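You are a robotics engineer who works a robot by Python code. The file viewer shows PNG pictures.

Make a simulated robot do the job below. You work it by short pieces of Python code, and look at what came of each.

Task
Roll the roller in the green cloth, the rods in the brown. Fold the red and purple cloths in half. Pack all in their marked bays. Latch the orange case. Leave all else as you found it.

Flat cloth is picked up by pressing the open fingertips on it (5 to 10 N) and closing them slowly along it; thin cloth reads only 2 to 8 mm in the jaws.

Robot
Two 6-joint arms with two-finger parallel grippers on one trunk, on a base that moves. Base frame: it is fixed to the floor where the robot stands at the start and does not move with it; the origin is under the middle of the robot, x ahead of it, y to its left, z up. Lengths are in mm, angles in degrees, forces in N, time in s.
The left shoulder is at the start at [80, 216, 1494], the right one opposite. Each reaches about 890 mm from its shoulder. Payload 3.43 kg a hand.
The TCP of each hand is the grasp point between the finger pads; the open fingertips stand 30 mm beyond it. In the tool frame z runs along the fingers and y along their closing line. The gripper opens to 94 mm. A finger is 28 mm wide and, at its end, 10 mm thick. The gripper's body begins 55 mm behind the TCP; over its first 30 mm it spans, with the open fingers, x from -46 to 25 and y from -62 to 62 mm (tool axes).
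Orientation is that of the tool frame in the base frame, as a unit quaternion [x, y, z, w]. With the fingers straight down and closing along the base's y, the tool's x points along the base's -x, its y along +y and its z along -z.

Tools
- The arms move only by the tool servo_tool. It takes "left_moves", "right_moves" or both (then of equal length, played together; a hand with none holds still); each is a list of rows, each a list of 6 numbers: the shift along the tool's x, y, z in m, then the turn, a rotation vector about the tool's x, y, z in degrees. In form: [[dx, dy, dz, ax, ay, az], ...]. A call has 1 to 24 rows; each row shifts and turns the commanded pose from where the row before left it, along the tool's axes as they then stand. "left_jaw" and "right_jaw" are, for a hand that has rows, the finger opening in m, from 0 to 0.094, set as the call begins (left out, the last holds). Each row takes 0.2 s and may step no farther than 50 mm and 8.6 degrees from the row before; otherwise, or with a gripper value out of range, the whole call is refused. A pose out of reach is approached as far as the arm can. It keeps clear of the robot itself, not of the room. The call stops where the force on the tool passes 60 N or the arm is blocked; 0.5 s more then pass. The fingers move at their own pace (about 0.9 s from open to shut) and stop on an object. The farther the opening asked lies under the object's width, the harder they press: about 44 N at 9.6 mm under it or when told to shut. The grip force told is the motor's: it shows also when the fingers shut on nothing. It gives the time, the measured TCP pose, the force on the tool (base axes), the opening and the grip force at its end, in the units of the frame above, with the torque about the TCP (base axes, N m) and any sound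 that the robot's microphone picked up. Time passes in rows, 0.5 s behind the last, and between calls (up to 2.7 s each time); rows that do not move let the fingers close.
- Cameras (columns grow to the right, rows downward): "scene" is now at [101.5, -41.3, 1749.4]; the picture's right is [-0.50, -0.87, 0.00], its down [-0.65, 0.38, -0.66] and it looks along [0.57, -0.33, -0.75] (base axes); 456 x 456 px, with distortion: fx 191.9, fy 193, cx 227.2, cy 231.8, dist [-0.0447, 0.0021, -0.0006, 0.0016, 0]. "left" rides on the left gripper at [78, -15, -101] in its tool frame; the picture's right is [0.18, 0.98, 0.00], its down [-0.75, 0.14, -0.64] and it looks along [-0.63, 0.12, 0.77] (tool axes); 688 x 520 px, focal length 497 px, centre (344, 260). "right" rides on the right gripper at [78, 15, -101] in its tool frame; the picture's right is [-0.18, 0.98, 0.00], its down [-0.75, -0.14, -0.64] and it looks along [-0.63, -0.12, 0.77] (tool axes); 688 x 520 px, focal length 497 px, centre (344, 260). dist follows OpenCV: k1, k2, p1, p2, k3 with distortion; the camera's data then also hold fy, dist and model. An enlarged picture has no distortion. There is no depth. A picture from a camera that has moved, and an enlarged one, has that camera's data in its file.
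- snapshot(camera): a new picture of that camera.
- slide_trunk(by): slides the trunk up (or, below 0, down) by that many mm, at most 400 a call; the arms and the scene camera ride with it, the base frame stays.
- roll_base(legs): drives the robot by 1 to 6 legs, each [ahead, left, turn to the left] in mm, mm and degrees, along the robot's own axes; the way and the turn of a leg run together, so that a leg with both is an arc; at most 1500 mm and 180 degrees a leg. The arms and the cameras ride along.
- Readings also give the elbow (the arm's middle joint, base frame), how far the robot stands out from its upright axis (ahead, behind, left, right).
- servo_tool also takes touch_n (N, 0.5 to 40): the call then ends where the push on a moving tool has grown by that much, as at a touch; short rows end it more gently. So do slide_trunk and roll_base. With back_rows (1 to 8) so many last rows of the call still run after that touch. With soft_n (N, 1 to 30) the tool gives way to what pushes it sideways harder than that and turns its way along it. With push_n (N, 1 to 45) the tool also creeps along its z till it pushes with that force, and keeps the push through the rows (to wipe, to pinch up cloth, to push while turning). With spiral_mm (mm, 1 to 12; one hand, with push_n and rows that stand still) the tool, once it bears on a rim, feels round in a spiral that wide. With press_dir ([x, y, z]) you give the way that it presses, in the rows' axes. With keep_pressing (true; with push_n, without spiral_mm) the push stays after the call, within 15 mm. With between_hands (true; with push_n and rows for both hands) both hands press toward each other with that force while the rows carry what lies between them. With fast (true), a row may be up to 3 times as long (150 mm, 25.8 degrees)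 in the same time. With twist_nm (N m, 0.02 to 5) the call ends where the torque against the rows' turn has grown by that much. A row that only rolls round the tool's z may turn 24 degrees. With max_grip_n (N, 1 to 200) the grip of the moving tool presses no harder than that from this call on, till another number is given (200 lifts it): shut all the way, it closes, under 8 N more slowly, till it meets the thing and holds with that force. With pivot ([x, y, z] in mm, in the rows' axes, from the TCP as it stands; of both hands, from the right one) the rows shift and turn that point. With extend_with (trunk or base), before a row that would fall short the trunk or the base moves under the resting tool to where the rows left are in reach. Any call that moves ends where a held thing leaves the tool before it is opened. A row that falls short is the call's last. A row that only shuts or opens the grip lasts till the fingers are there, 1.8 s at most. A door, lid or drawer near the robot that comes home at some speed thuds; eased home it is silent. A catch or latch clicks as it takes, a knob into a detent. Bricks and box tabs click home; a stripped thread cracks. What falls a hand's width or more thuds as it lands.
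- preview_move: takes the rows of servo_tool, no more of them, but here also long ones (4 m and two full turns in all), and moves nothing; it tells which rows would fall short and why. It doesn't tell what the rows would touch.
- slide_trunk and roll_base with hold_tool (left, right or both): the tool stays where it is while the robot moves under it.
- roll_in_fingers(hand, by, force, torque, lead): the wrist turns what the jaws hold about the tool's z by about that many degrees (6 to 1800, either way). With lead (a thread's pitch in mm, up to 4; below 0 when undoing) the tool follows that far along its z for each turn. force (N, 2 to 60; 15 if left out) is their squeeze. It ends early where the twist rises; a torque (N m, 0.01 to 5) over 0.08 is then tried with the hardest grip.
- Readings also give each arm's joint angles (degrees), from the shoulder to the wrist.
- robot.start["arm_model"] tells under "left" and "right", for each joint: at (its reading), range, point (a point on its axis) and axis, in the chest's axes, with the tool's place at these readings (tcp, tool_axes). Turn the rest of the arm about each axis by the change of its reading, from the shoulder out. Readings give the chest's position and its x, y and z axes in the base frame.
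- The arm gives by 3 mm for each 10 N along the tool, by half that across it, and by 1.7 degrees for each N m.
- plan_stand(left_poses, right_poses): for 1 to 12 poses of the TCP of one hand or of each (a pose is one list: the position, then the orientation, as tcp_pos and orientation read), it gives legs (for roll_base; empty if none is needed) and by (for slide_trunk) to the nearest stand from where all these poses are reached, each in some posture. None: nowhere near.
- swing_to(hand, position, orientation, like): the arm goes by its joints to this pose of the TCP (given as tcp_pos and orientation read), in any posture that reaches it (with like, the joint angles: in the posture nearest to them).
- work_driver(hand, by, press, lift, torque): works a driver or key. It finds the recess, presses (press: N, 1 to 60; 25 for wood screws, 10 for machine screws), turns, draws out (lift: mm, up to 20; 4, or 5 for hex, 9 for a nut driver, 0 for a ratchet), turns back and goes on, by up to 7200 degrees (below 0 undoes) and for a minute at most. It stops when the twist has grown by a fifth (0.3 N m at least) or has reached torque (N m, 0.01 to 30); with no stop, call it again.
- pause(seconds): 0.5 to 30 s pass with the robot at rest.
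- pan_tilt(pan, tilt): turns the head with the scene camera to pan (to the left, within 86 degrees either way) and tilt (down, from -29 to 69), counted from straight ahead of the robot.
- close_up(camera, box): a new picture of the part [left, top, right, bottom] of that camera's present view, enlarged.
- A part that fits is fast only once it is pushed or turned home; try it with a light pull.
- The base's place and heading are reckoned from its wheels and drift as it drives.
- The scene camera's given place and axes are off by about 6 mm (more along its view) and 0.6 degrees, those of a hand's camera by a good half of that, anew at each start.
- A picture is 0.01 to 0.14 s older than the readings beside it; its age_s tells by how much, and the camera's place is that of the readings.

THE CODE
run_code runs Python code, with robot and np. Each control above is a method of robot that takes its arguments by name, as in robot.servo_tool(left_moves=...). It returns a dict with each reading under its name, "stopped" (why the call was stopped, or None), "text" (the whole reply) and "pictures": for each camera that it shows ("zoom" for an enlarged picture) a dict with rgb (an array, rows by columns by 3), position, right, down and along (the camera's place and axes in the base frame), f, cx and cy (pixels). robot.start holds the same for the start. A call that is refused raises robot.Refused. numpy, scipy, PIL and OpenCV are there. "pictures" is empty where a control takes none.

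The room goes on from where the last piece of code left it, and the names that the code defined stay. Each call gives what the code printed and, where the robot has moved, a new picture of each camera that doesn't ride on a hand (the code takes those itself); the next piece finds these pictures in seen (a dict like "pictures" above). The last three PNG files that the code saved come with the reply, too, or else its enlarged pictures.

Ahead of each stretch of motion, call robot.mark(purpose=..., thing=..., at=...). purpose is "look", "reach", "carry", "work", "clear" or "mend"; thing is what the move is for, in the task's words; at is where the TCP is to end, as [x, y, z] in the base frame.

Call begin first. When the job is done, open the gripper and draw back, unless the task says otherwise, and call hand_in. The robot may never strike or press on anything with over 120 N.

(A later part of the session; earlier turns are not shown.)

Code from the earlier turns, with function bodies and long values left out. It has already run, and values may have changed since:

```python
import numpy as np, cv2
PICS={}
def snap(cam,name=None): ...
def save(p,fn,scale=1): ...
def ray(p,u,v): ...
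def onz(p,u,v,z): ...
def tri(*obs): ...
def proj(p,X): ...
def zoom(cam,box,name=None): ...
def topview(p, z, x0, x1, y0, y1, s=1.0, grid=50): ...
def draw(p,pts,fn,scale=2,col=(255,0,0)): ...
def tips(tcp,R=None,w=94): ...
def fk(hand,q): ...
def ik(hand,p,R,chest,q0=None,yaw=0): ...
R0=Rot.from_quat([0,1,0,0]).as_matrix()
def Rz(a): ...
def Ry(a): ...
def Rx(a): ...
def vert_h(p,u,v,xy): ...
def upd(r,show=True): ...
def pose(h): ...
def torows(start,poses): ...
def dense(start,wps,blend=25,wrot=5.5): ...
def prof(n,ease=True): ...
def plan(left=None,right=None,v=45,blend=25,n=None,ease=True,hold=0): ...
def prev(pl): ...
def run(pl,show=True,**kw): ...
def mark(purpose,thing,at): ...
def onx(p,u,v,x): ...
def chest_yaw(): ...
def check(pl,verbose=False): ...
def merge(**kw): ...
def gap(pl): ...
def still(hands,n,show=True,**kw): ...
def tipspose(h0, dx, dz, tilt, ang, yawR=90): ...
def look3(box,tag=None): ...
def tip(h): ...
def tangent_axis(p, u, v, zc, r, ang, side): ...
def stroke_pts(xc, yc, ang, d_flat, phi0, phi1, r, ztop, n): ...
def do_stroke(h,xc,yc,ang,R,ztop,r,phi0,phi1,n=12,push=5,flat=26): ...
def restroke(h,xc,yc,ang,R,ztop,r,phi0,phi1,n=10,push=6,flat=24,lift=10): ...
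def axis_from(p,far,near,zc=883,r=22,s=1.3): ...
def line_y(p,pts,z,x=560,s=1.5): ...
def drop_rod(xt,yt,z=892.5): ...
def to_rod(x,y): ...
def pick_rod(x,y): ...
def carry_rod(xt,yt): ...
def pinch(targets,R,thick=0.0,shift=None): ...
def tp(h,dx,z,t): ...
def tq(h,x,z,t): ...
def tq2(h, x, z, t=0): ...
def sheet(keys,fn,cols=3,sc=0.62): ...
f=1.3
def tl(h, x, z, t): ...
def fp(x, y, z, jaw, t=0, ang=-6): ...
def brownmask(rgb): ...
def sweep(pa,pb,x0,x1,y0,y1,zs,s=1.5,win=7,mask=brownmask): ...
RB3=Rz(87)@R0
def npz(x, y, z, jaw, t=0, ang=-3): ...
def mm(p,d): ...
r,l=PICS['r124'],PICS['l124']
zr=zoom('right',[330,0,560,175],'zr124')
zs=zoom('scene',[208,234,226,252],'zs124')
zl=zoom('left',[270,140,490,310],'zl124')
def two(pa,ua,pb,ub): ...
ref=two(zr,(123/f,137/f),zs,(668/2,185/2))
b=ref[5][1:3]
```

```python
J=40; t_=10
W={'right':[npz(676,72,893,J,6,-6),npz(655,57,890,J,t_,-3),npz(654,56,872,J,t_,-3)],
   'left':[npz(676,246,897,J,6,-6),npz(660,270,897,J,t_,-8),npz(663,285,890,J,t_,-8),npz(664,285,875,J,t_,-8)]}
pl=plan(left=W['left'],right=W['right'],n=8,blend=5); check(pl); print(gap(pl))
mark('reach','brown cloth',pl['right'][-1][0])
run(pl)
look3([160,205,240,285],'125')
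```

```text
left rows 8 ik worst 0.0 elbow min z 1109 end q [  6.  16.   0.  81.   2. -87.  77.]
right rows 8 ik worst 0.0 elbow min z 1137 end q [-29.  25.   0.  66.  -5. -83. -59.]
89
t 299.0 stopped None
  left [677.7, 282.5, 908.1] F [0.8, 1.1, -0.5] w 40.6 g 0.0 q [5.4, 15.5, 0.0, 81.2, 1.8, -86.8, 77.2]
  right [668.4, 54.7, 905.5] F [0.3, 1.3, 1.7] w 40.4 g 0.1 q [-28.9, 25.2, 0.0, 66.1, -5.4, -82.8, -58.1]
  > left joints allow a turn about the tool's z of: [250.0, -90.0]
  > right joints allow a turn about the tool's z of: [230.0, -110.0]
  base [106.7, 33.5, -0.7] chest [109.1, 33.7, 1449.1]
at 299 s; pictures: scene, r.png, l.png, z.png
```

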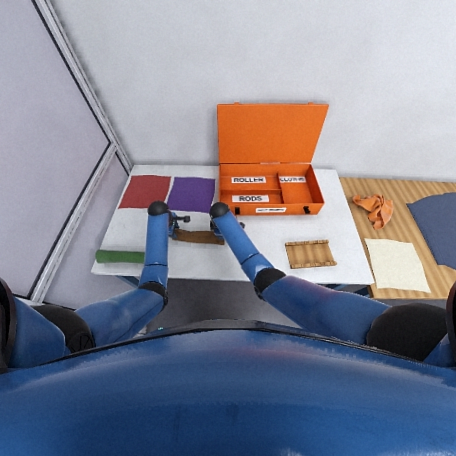

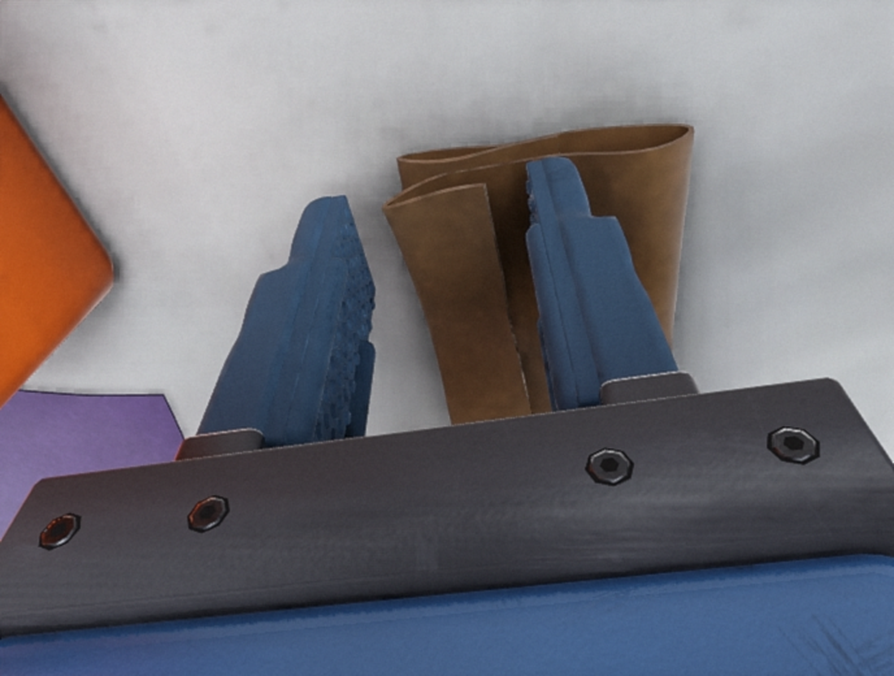

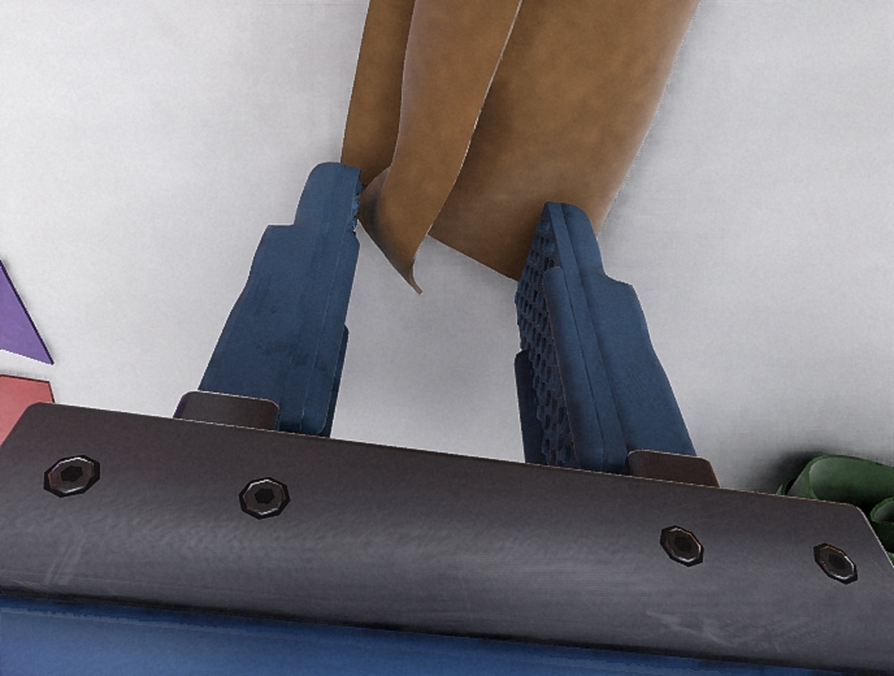

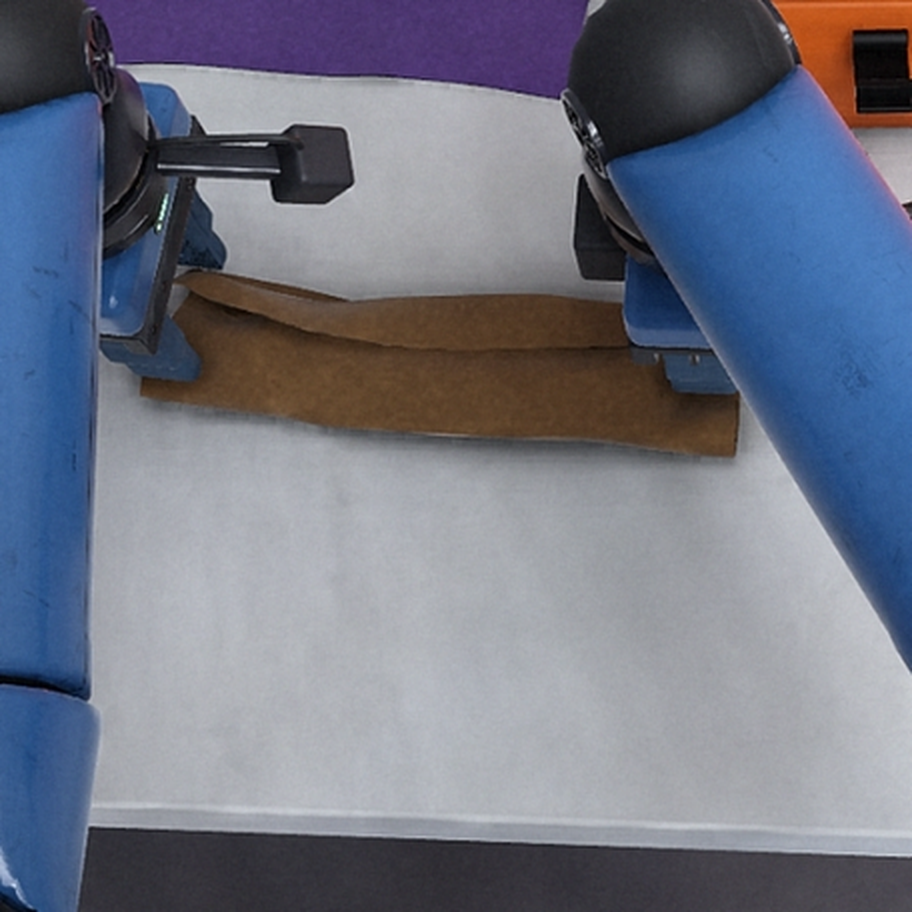

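```python
J=40; t_=12
pr=[(661,871.5),(665,873),(669,880),(675,887),(684,891),(696,890),(708,884),(714,876)]
plf=[(668,274,882),(674,263,883),(682,260,886),(690,258,890),(700,256,892),(712,254,890),(723,252,884),(729,251,876)]
W={'right':[npz(x,56+(x-654)*0.1,z_,J,t_,-3) for x,z_ in pr],'left':[npz(x,y,z_,J,t_,-8) for x,y,z_ in plf]}
pl=plan(left=W['left'],right=W['right'],n=11,blend=2,ease=False); check(pl); print(gap(pl))
mark('work','brown cloth',pl['right'][-1][0])
run(pl)
look3([160,205,240,285],'126')
```

```text
left rows 11 ik worst 0.0 elbow min z 1109 end q [  1.  26.   0.  66.   2. -80.  81.]
right rows 11 ik worst 0.0 elbow min z 1137 end q [-27.  36.   0.  48.  -6. -74. -60.]
108
t 301.6 stopped None
  left [742.3, 248.9, 908.7] F [0.3, 0.7, 1.2] w 40.6 g 0.1 q [1.4, 25.7, 0.0, 65.8, 2.2, -79.7, 81.0]
  right [727.2, 62.4, 909.0] F [-0.7, 0.5, 2.3] w 40.4 g 0.1 q [-27.1, 35.8, 0.0, 48.7, -6.2, -73.9, -59.5]
  > left joints allow a turn about the tool's z of: [250.0, -90.0]
  > right joints allow a turn about the tool's z of: [230.0, -110.0]
  base [106.7, 33.5, -0.7] chest [109.7, 33.9, 1449.1]
at 302 s; pictures: scene, r.png, l.png, z.png
```

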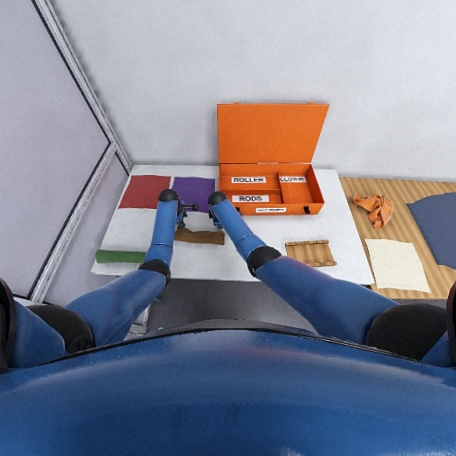

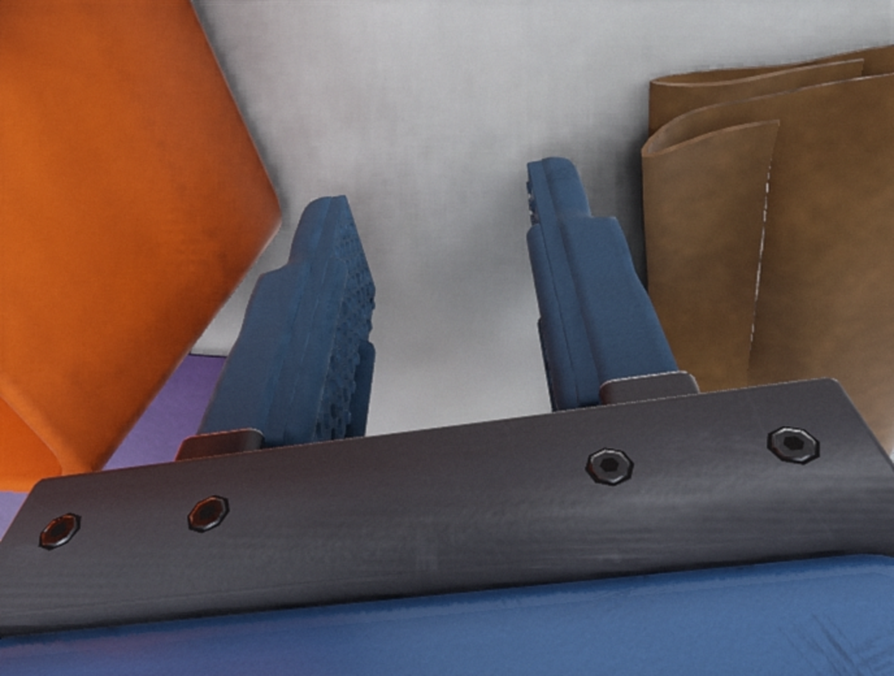

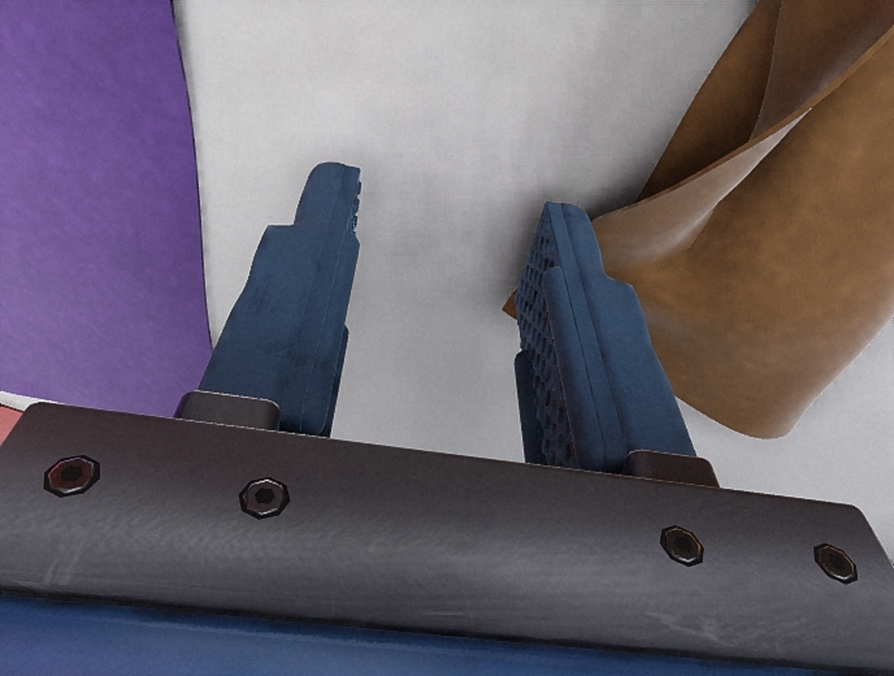

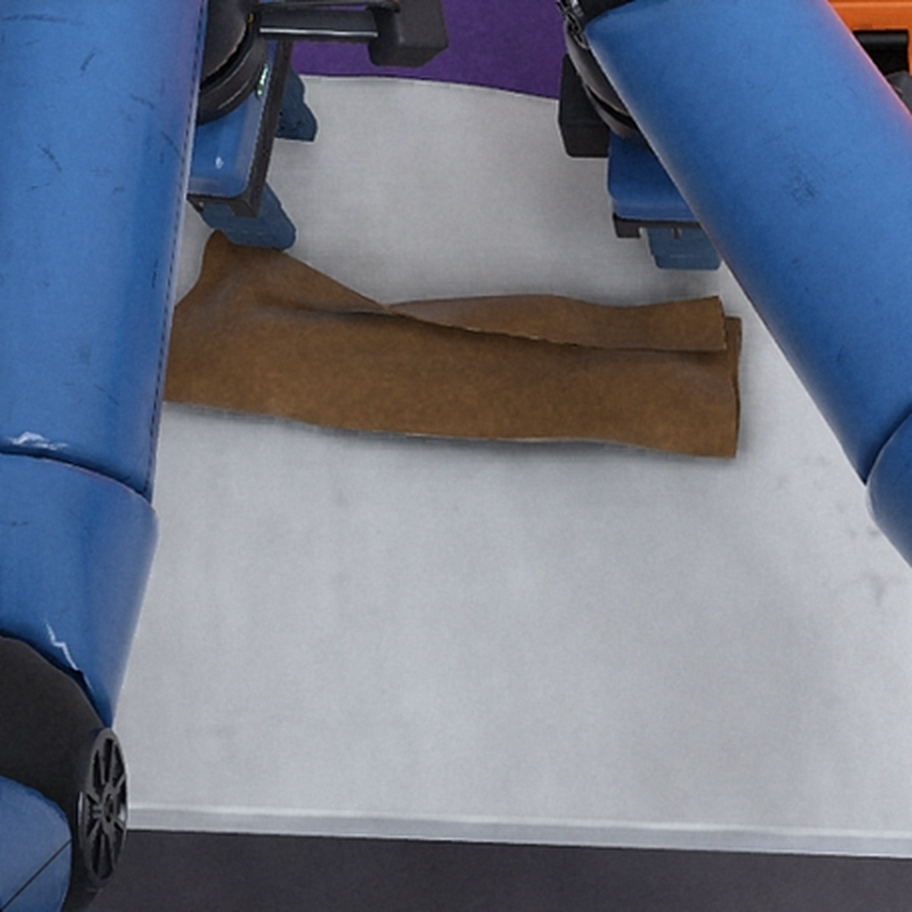

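```python
z=PICS['z126']; l=PICS['l126']
print([onz(z,u/2,v/2,zz).round(1).tolist() for u,v,zz in[(385,305,900),(470,328,890),(540,341,882),(640,349,878)]])
J=40; t_=12
Wr=[(pose('right')[0]+[-4,-6,22],pose('right')[1]),([650,-90,945],RB3)]
Wl=[npz(724,251,897,J,t_,-8),npz(690,220,912,J,t_,-10),npz(657,168,908,J,t_,-12),npz(655,156,895,J,t_,-12),npz(656,155,880.5,J,t_,-12)]
pr_=plan(right=Wr,n=7,blend=10)['right']; pl_=plan(left=Wl,n=10,blend=8)['left']
pl=merge(left=(pl_,1),right=(pr_,0)); check(pl); print(gap(pl))
mark('reach','brown cloth',pl['left'][-1][0])
if gap(pl)>=85: run(pl)
look3([160,205,240,285],'127')
```

```text
[[666.7, 188.6, 900.0], [660.9, 153.7, 890.0], [658.7, 124.7, 882.0], [656.6, 82.2, 878.0]]
left rows 11 ik worst 0.0 elbow min z 1107 end q [-11.  14.   0.  84.   0. -86.  89.]
right rows 11 ik worst 0.0 elbow min z 1119 end q [ -12.   19.    0.   83.    0. -102.  -76.]
112
t 304.2 stopped None
  left [668.5, 153.2, 914.1] F [1.8, 1.8, 0.3] w 40.6 g 0.1 q [-10.6, 14.0, 0.0, 84.1, 0.2, -86.0, 89.0]
  right [650.3, -90.6, 945.5] F [1.5, 1.2, 0.0] w 40.4 g 0.2 q [-11.8, 19.1, 0.0, 83.3, 0.1, -102.2, -76.0]
  > left joints allow a turn about the tool's z of: [260.0, -80.0]
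  > right joints allow a turn about the tool's z of: [240.0, -90.0]
  base [106.7, 33.5, -0.7] chest [109.4, 33.9, 1449.1]
at 304 s; pictures: scene, r.png, l.png, z.png
```

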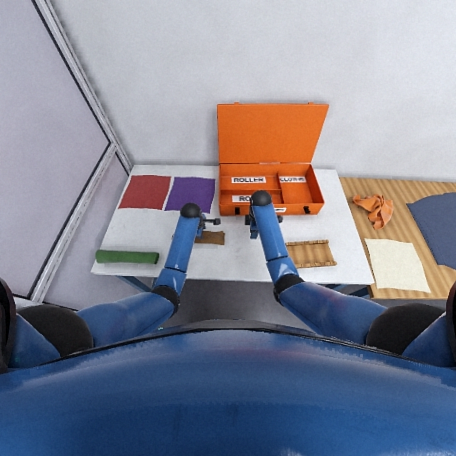

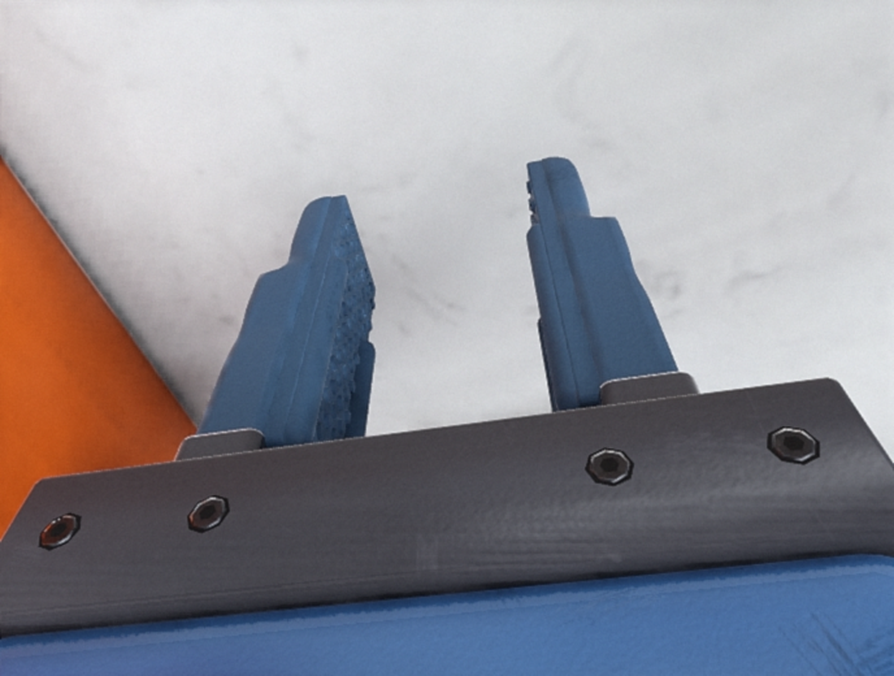

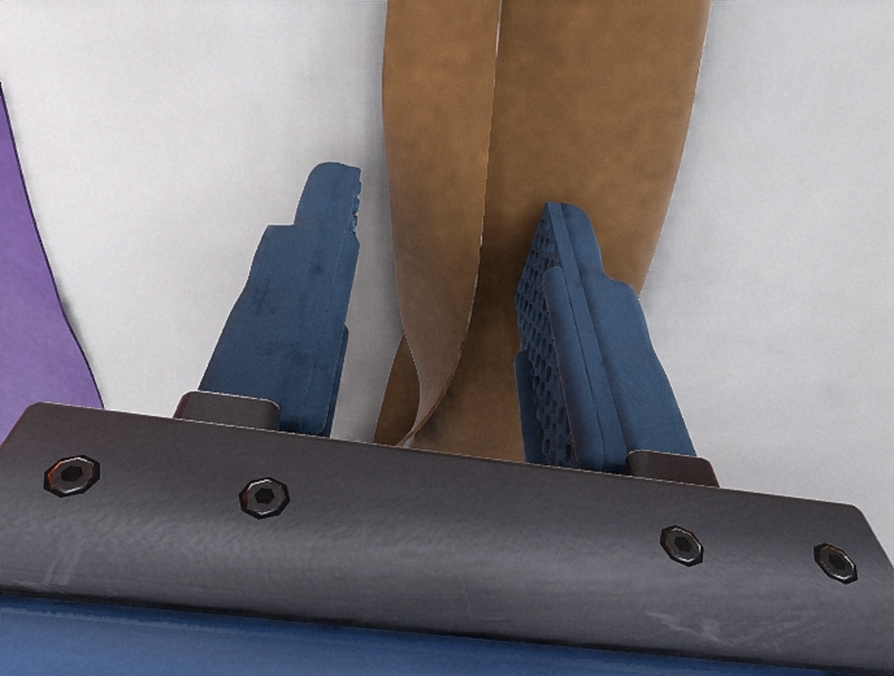

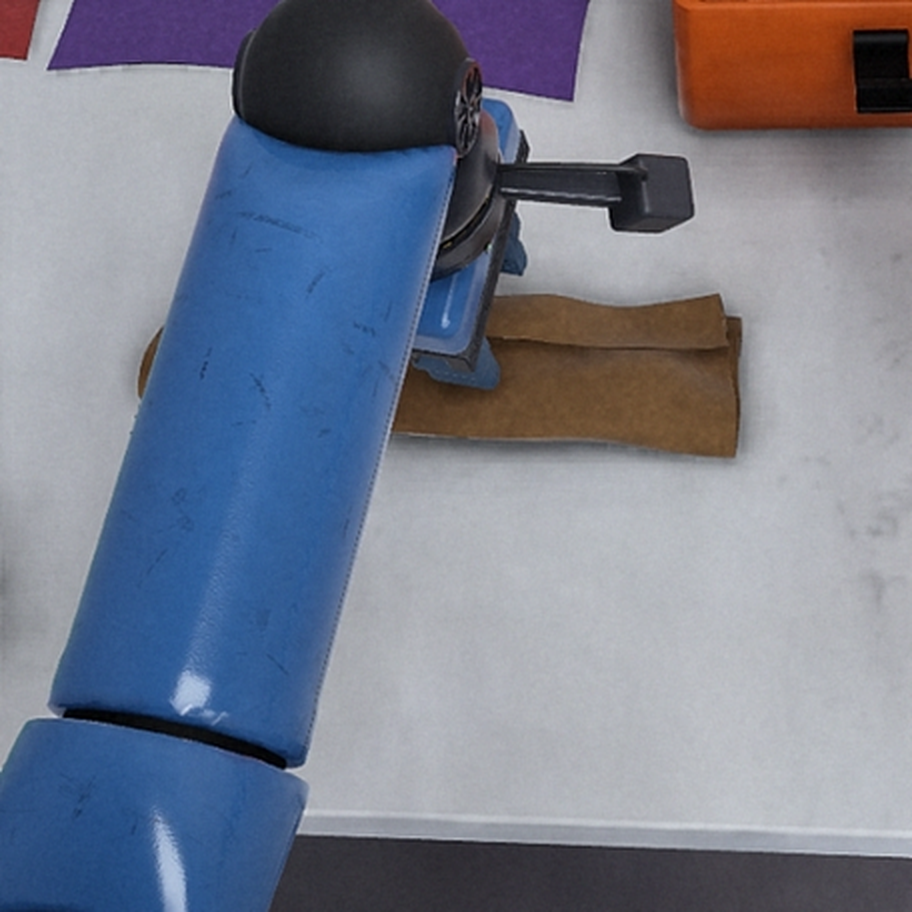

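```python
l=PICS['l127']
print([onz(l,u/f,v/f,zz).round(1).tolist() for u,v,zz in[(499,20,879),(484,230,883),(462,350,890),(420,428,897)]])
pts_=[(660,157,879),(670,156,879.3),(680,153,882),(690,149,885),(702,144,885),(712,140,880)]
pl=plan(left=[npz(x,y,z_,J,10,-12) for x,y,z_ in pts_],n=8,blend=2,ease=False); check(pl)
mark('work','brown cloth',pl['left'][-1][0])
run(pl)
look3([160,205,240,285],'128')
```

```text
[[664.2, 106.1, 879.0], [666.0, 149.8, 883.0], [670.2, 180.4, 890.0], [680.5, 203.1, 897.0]]
left rows 8 ik worst 0.0 elbow min z 1110 end q [-11.  26.   0.  66.   0. -82.  90.]
t 306.2 stopped None
  left [726.5, 136.2, 912.5] F [-1.6, 2.4, -0.6] w 40.6 g 0.0 q [-11.3, 25.9, 0.0, 66.4, -0.1, -82.1, 89.7]
  right [650.7, -90.7, 945.0] F [1.5, 1.3, 0.4] w 40.4 g 0.1 q [-11.8, 19.1, 0.0, 83.2, 0.1, -102.1, -76.0]
  > left joints allow a turn about the tool's z of: [260.0, -80.0]
  base [106.7, 33.5, -0.7] chest [109.8, 33.7, 1449.1]
at 306 s; pictures: scene, r.png, l.png, z.png
```

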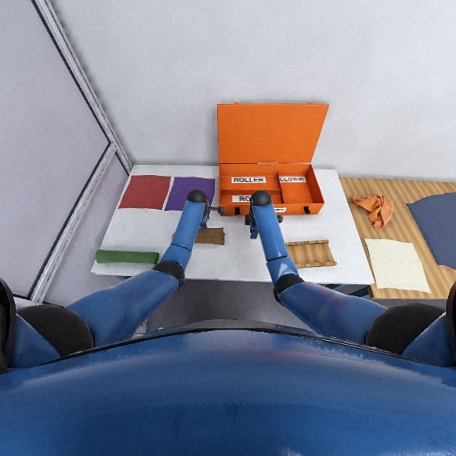

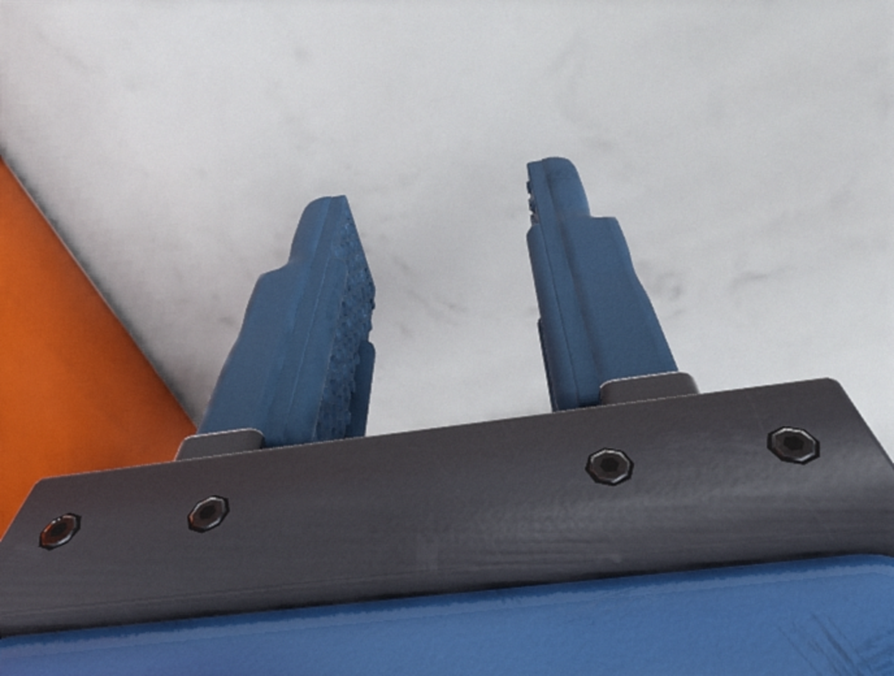

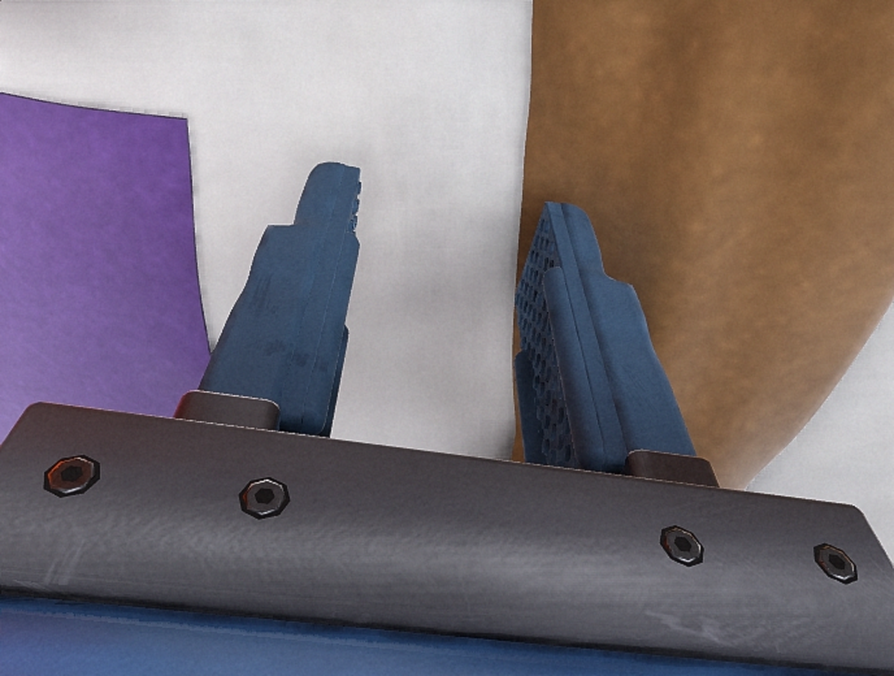

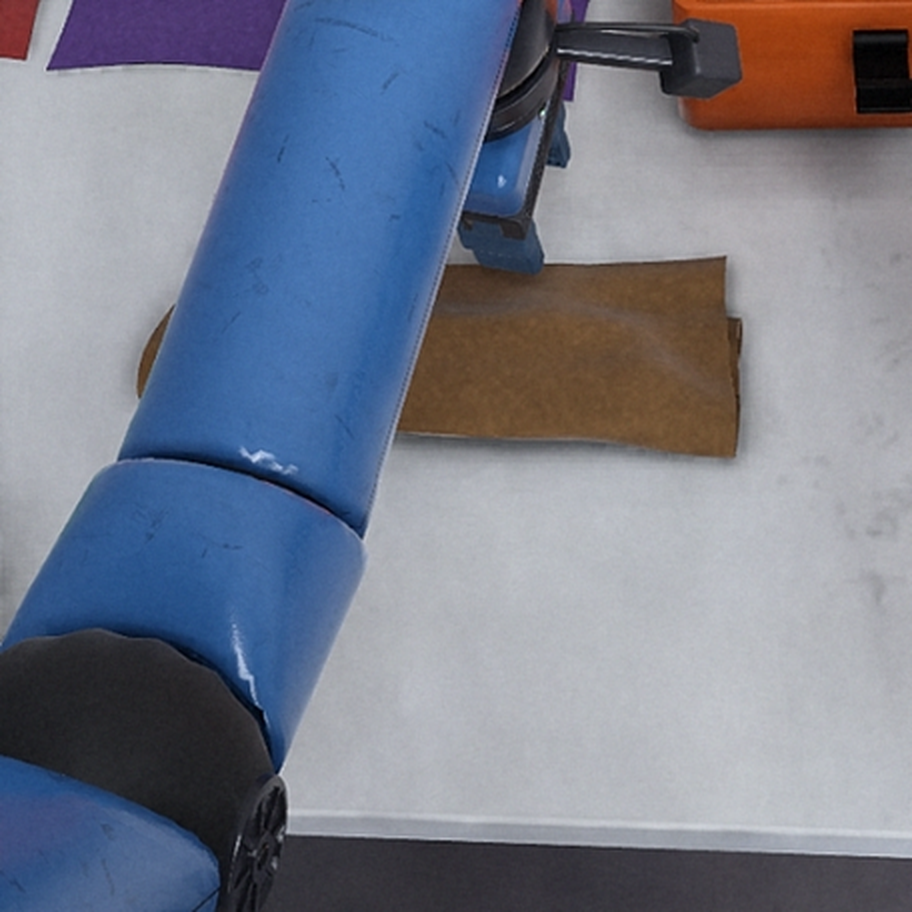

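```python
l=PICS['l128']
print(mm(l,dict(hem=(525,150,863),shoulder=(715,150,875),shoulder2=(690,350,875),near=(890,305,866),near2=(760,478,866))))
RT=Rz(-1)@R0
pL,RL=pose('left')
pl=plan(left=[(pL+[-3,2,18],RL),([695,165,935],Rz(30)@R0),([681,170,922],RT)],n=12,blend=10); check(pl)
mark('reach','rods',[681,170,905])
run({'left':pl['left'][:3]},show=False)
run({'left':pl['left'][3:]},left_jaw=0.094)
save(snap('left','l129'),'l.png',1.3); save(zoom('scene',[160,205,240,285],'z129'),'z.png',2)
```

```text
{'hem': [715.6, 120.8, 863.0], 'shoulder': [675.1, 114.3, 875.0], 'shoulder2': [669.6, 167.8, 875.0], 'near': [623.5, 155.3, 866.0], 'near2': [636.5, 223.1, 866.0]}
left rows 12 ik worst 0.0 elbow min z 1130 end q [ -9.  23.   0.  73.  -0. -96.   8.]
t 309.4 stopped None
  left [681.1, 170.0, 921.5] F [1.0, 0.1, -0.9] w 94.0 g 0.0 q [-8.6, 23.0, 0.0, 73.0, -0.2, -96.0, 8.3]
  right [650.4, -90.6, 945.2] F [1.5, 1.3, 0.3] w 40.4 g 0.1 q [-11.8, 19.1, 0.0, 83.2, 0.1, -102.1, -76.0]
  > left joints allow a turn about the tool's z of: [180.0, -160.0]
  base [106.7, 33.5, -0.7] chest [109.4, 33.8, 1449.1]
at 309 s; pictures: scene, l.png, z.png
```

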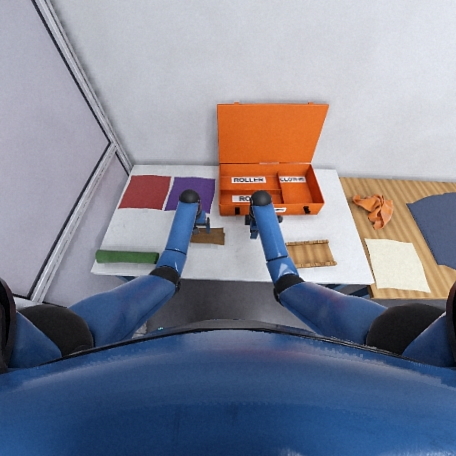

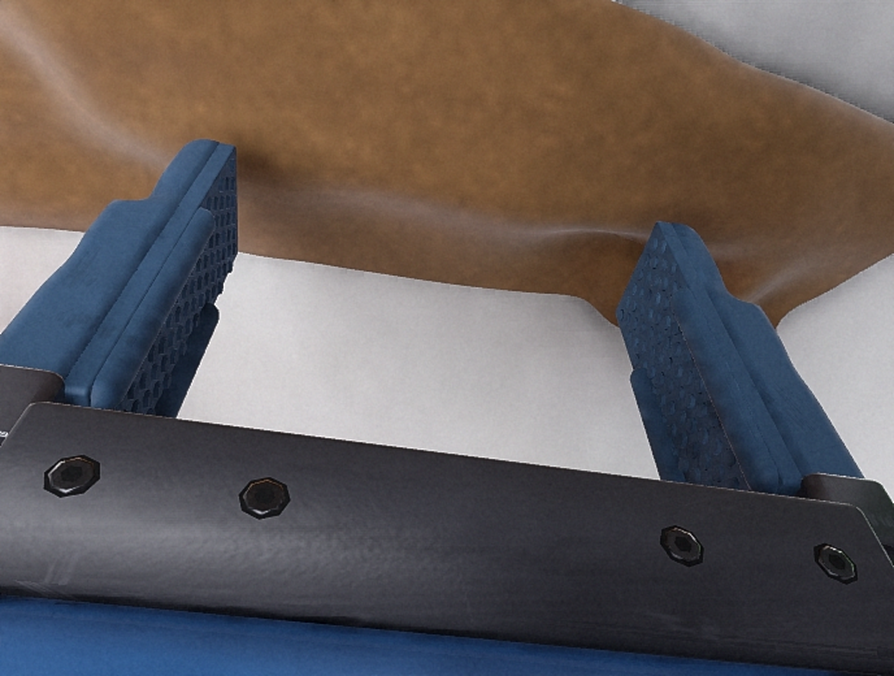

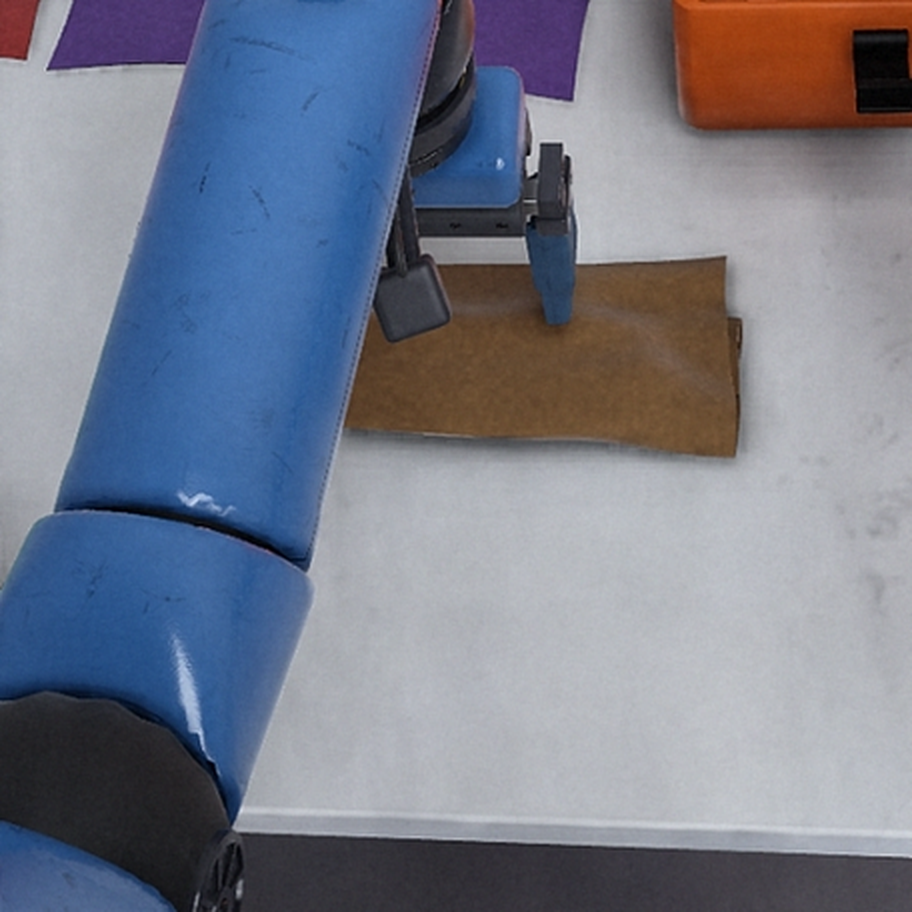

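```python
l=PICS['l129']
print(mm(l,dict(s1=(300,198,875),s2=(450,215,875),s3=(600,233,877),s0=(120,150,875),hem=(400,276,862),near=(750,66,866))))
H,C=sweep(PICS['l128'],PICS['l129'],620,720,100,210,np.arange(860,888,0.5))
for y in range(110,205,12):
    j=int((210-y)*1.5)
    print(y,' '.join(('%d:%2.0f'%(x,H[int((720-x)*1.5),j]-860) if C[int((720-x)*1.5),j]>0.45 else '%d: -'%x) for x in range(632,712,6)))
```

```text
{'s1': [685.4, 133.2, 875.0], 's2': [683.8, 171.2, 875.0], 's3': [681.4, 210.1, 877.0], 's0': [679.8, 90.6, 875.0], 'hem': [713.8, 161.3, 862.0], 'near': [638.6, 234.4, 866.0]}
110 632: - 638: - 644: - 650:16 656: - 662: - 668:11 674: 6 680: 6 686: - 692: - 698: - 704: - 710: -
122 632: - 638: - 644: - 650: - 656: - 662:15 668: - 674: 6 680: 5 686: 4 692: 4 698: 6 704: - 710: -
134 632: - 638: - 644: - 650: - 656:16 662:16 668:16 674: 6 680: - 686:27 692:20 698: 6 704: 0 710: -
146 632: - 638:16 644: - 650: - 656:16 662:16 668:16 674: - 680:28 686:28 692:16 698: - 704: - 710: -
158 632: - 638: - 644: - 650: - 656: - 662: - 668: - 674: - 680:28 686: - 692: - 698: - 704: - 710: -
170 632: - 638: - 644: - 650: - 656: - 662: - 668: - 674: - 680: - 686: - 692: - 698: - 704: - 710: -
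182 632: - 638: - 644: - 650:16 656: - 662: - 668: - 674: - 680: - 686: - 692: - 698: - 704: - 710: -
194 632: - 638: - 644: - 650: - 656: - 662: - 668: - 674: - 680: - 686: - 692: - 698: - 704: - 710: -
at 309 s; pictures: none, as the robot has not moved
```

```python
mark('work','rods',[609,171,905])
run(plan(left=[([676,170,912],RT),([676,170,905],RT)],n=4,blend=3),show=False)
r_=still(['left'],2,push_n=5)
if r_['left_tcp_pos'][2]>903.5:
    run(plan(left=[(pose('left')[0]+[-68,1.5,0],RT)],n=16),push_n=5)
save(snap('left','l130'),'l.png',1.3); save(zoom('scene',[160,215,240,295],'z130'),'z.png',2)
```

```text
t 311.4 stopped None
  left [676.8, 169.1, 904.7] F [1.4, 0.9, 6.0] w 94.0 g 0.0 q [-8.8, 22.5, 0.0, 70.7, -0.3, -93.1, 8.5]
  right [649.8, -90.7, 945.6] F [1.5, 1.3, 0.4] w 40.4 g 0.0 q [-11.8, 19.1, 0.0, 83.1, 0.1, -102.1, -76.0]
  > left joints allow a turn about the tool's z of: [180.0, -160.0]
  base [106.7, 33.5, -0.7] chest [108.3, 33.6, 1449.3]
t 315.3 stopped None
  left [609.5, 171.0, 904.8] F [2.3, 3.3, 3.5] w 94.0 g 0.1 q [-9.8, 11.0, 0.0, 87.3, 0.2, -98.2, 9.6]
  right [650.0, -90.7, 945.4] F [1.5, 1.3, 0.5] w 40.4 g 0.0 q [-11.8, 19.1, 0.0, 83.2, 0.1, -102.1, -76.0]
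  > left joints allow a turn about the tool's z of: [180.0, -160.0]
  base [106.7, 33.5, -0.7] chest [108.7, 33.7, 1449.0]
at 315 s; pictures: scene, l.png, z.png
```

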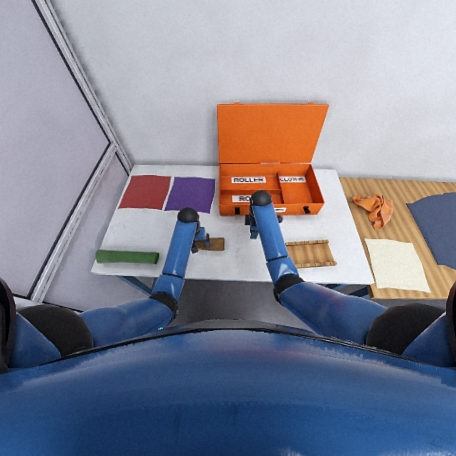

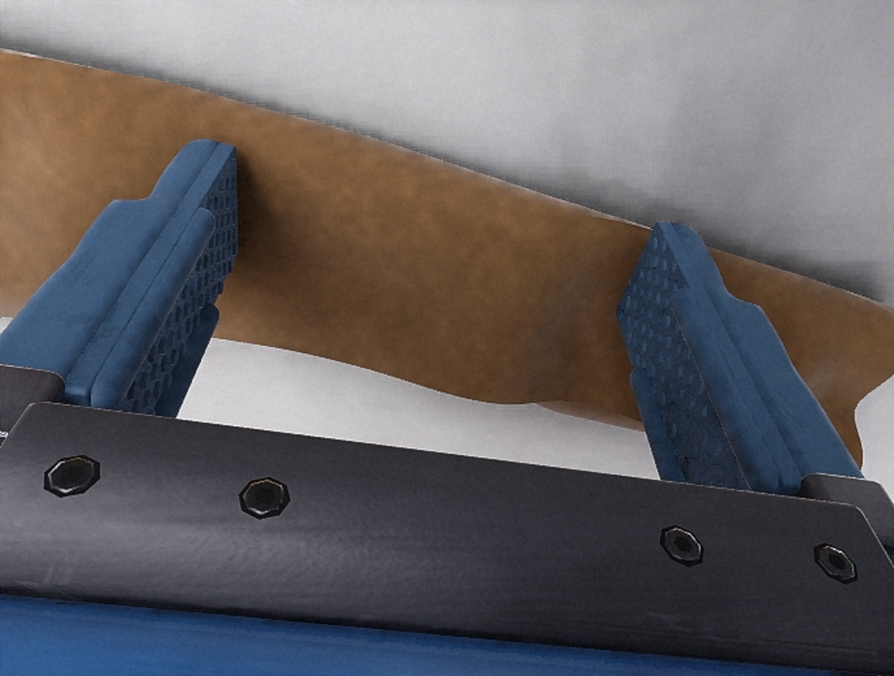

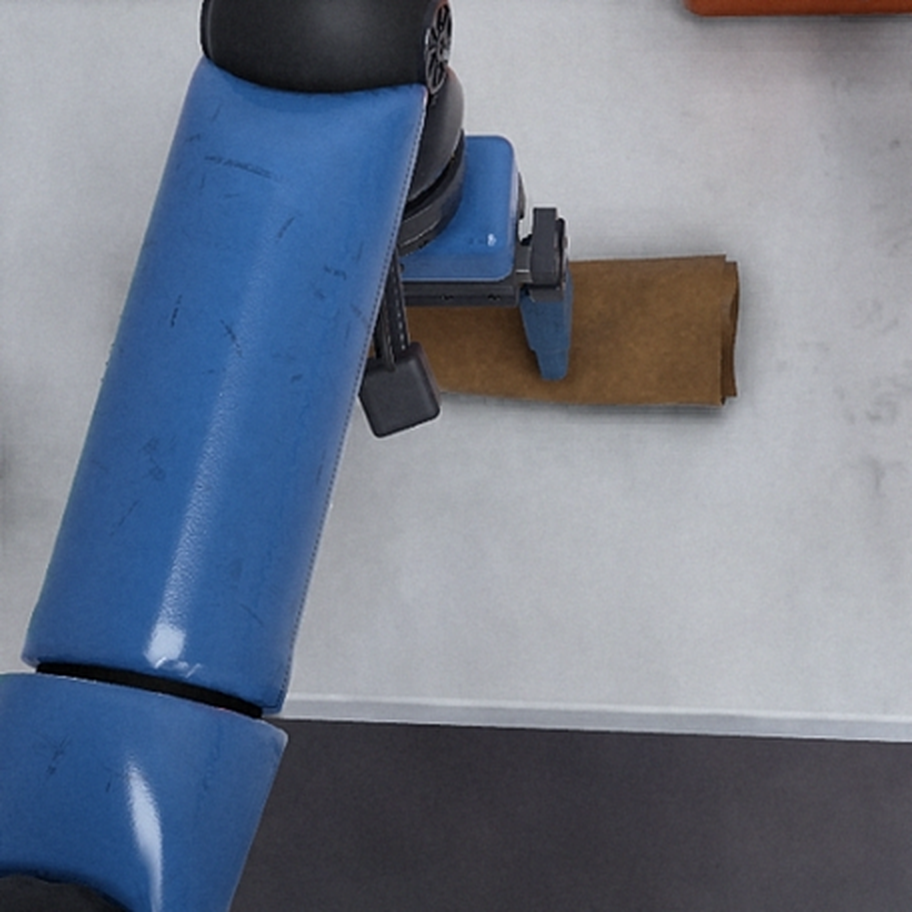

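```python
l=PICS['l130']; print(mm(l,dict(near=(300,120,867),near2=(600,212,867),near3=(850,290,866),hem=(330,362,875),hem2=(510,403,876),fold=(600,419,866))))
mark('work','rods',[568,172,905])
run(plan(left=[([611,171,916],RT),([645,170,916],RT),([645,170,905],RT)],n=6,blend=5),show=False)
r_=still(['left'],2,push_n=5)
if r_['left_tcp_pos'][2]>903.3:
    run(plan(left=[(pose('left')[0]+[-76,1.5,0],RT)],n=17),push_n=5)
save(snap('left','l131'),'l.png',1.3); save(zoom('scene',[160,215,240,295],'z131'),'z.png',2)
```

```text
{'near': [590.2, 134.8, 867.0], 'near2': [600.6, 206.3, 867.0], 'near3': [612.1, 279.0, 866.0], 'hem': [653.1, 145.8, 875.0], 'hem2': [659.1, 197.4, 876.0], 'fold': [671.1, 229.9, 866.0]}
t 317.5 stopped None
  left [644.6, 169.4, 904.8] F [-2.3, 1.2, 4.7] w 94.0 g 0.1 q [-9.3, 17.0, 0.0, 79.0, 0.0, -96.0, 8.5]
  right [649.8, -90.8, 945.5] F [1.7, 1.0, 0.6] w 40.4 g 0.1 q [-11.8, 19.1, 0.0, 83.2, 0.1, -102.1, -76.0]
  > left joints allow a turn about the tool's z of: [180.0, -160.0]
  base [106.7, 33.5, -0.7] chest [108.3, 33.5, 1449.1]
t 321.4 stopped None
  left [569.0, 171.4, 903.0] F [1.6, 0.4, 1.0] w 94.0 g 0.1 q [-10.8, 4.8, 0.0, 95.0, 0.3, -99.9, 10.6]
  right [650.2, -90.6, 945.4] F [1.6, 1.0, 0.6] w 40.4 g 0.1 q [-11.8, 19.1, 0.0, 83.2, 0.1, -102.2, -76.0]
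  > left joints allow a turn about the tool's z of: [180.0, -160.0]
  base [106.7, 33.5, -0.7] chest [109.0, 33.8, 1449.0]
at 322 s; pictures: scene, l.png, z.png
```

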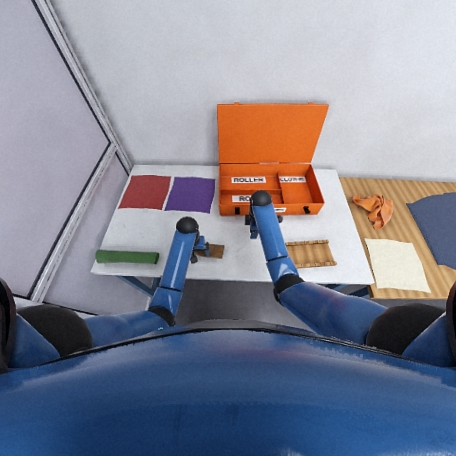

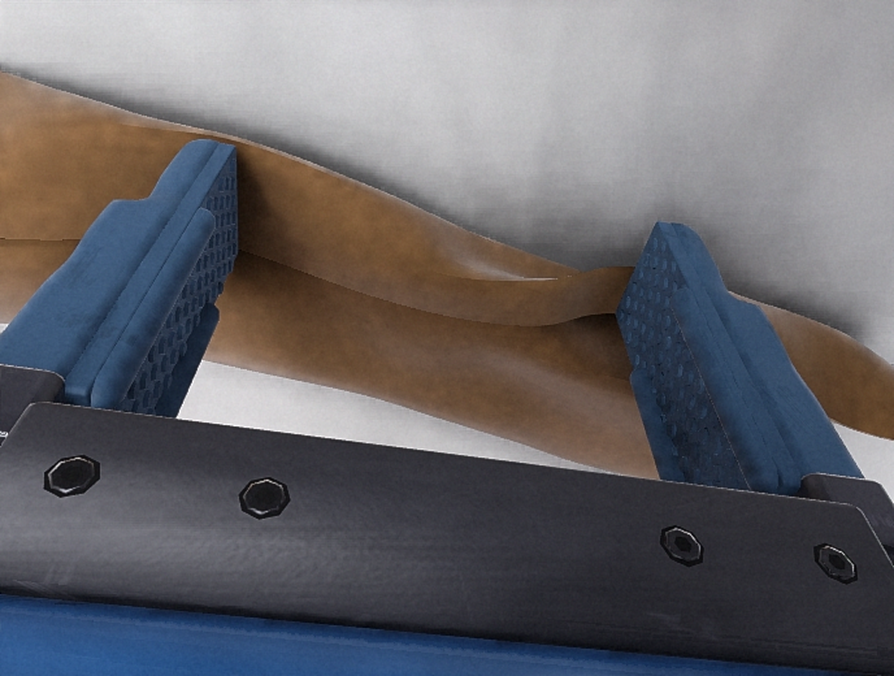

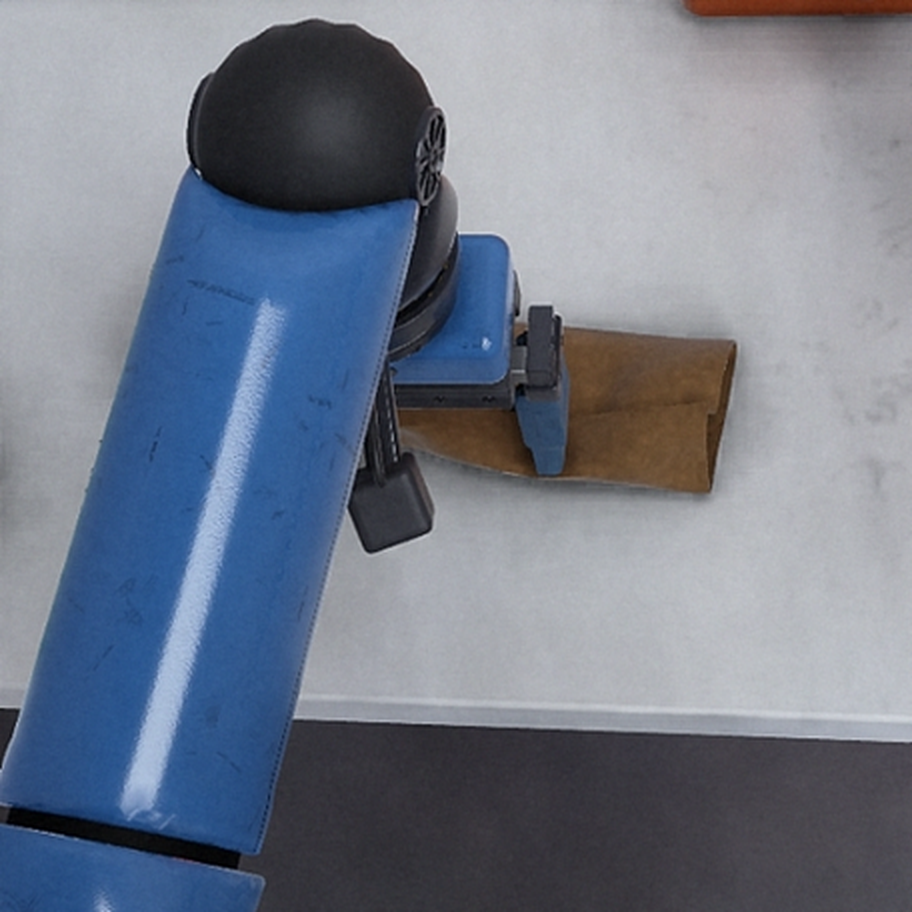

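```python
mark('clear','rods',[590,172,960])
run(plan(left=[([569,171,922],RT),([585,172,962],RT)],n=5,blend=8))
save(snap('left','l132'),'l.png',1.3); save(zoom('scene',[160,215,240,295],'z132'),'z.png',2)
```

```text
t 322.9 stopped None
  left [584.4, 172.3, 960.8] F [0.1, -1.2, -0.7] w 94.0 g 0.0 q [-10.4, 8.2, 0.0, 101.2, 0.0, -109.3, 10.1]
  right [650.5, -90.6, 945.2] F [1.8, 0.9, 0.5] w 40.4 g 0.1 q [-11.8, 19.1, 0.0, 83.2, 0.1, -102.1, -76.0]
  > left joints allow a turn about the tool's z of: [180.0, -160.0]
  base [106.7, 33.5, -0.7] chest [109.4, 33.8, 1449.1]
at 323 s; pictures: scene, l.png, z.png
```

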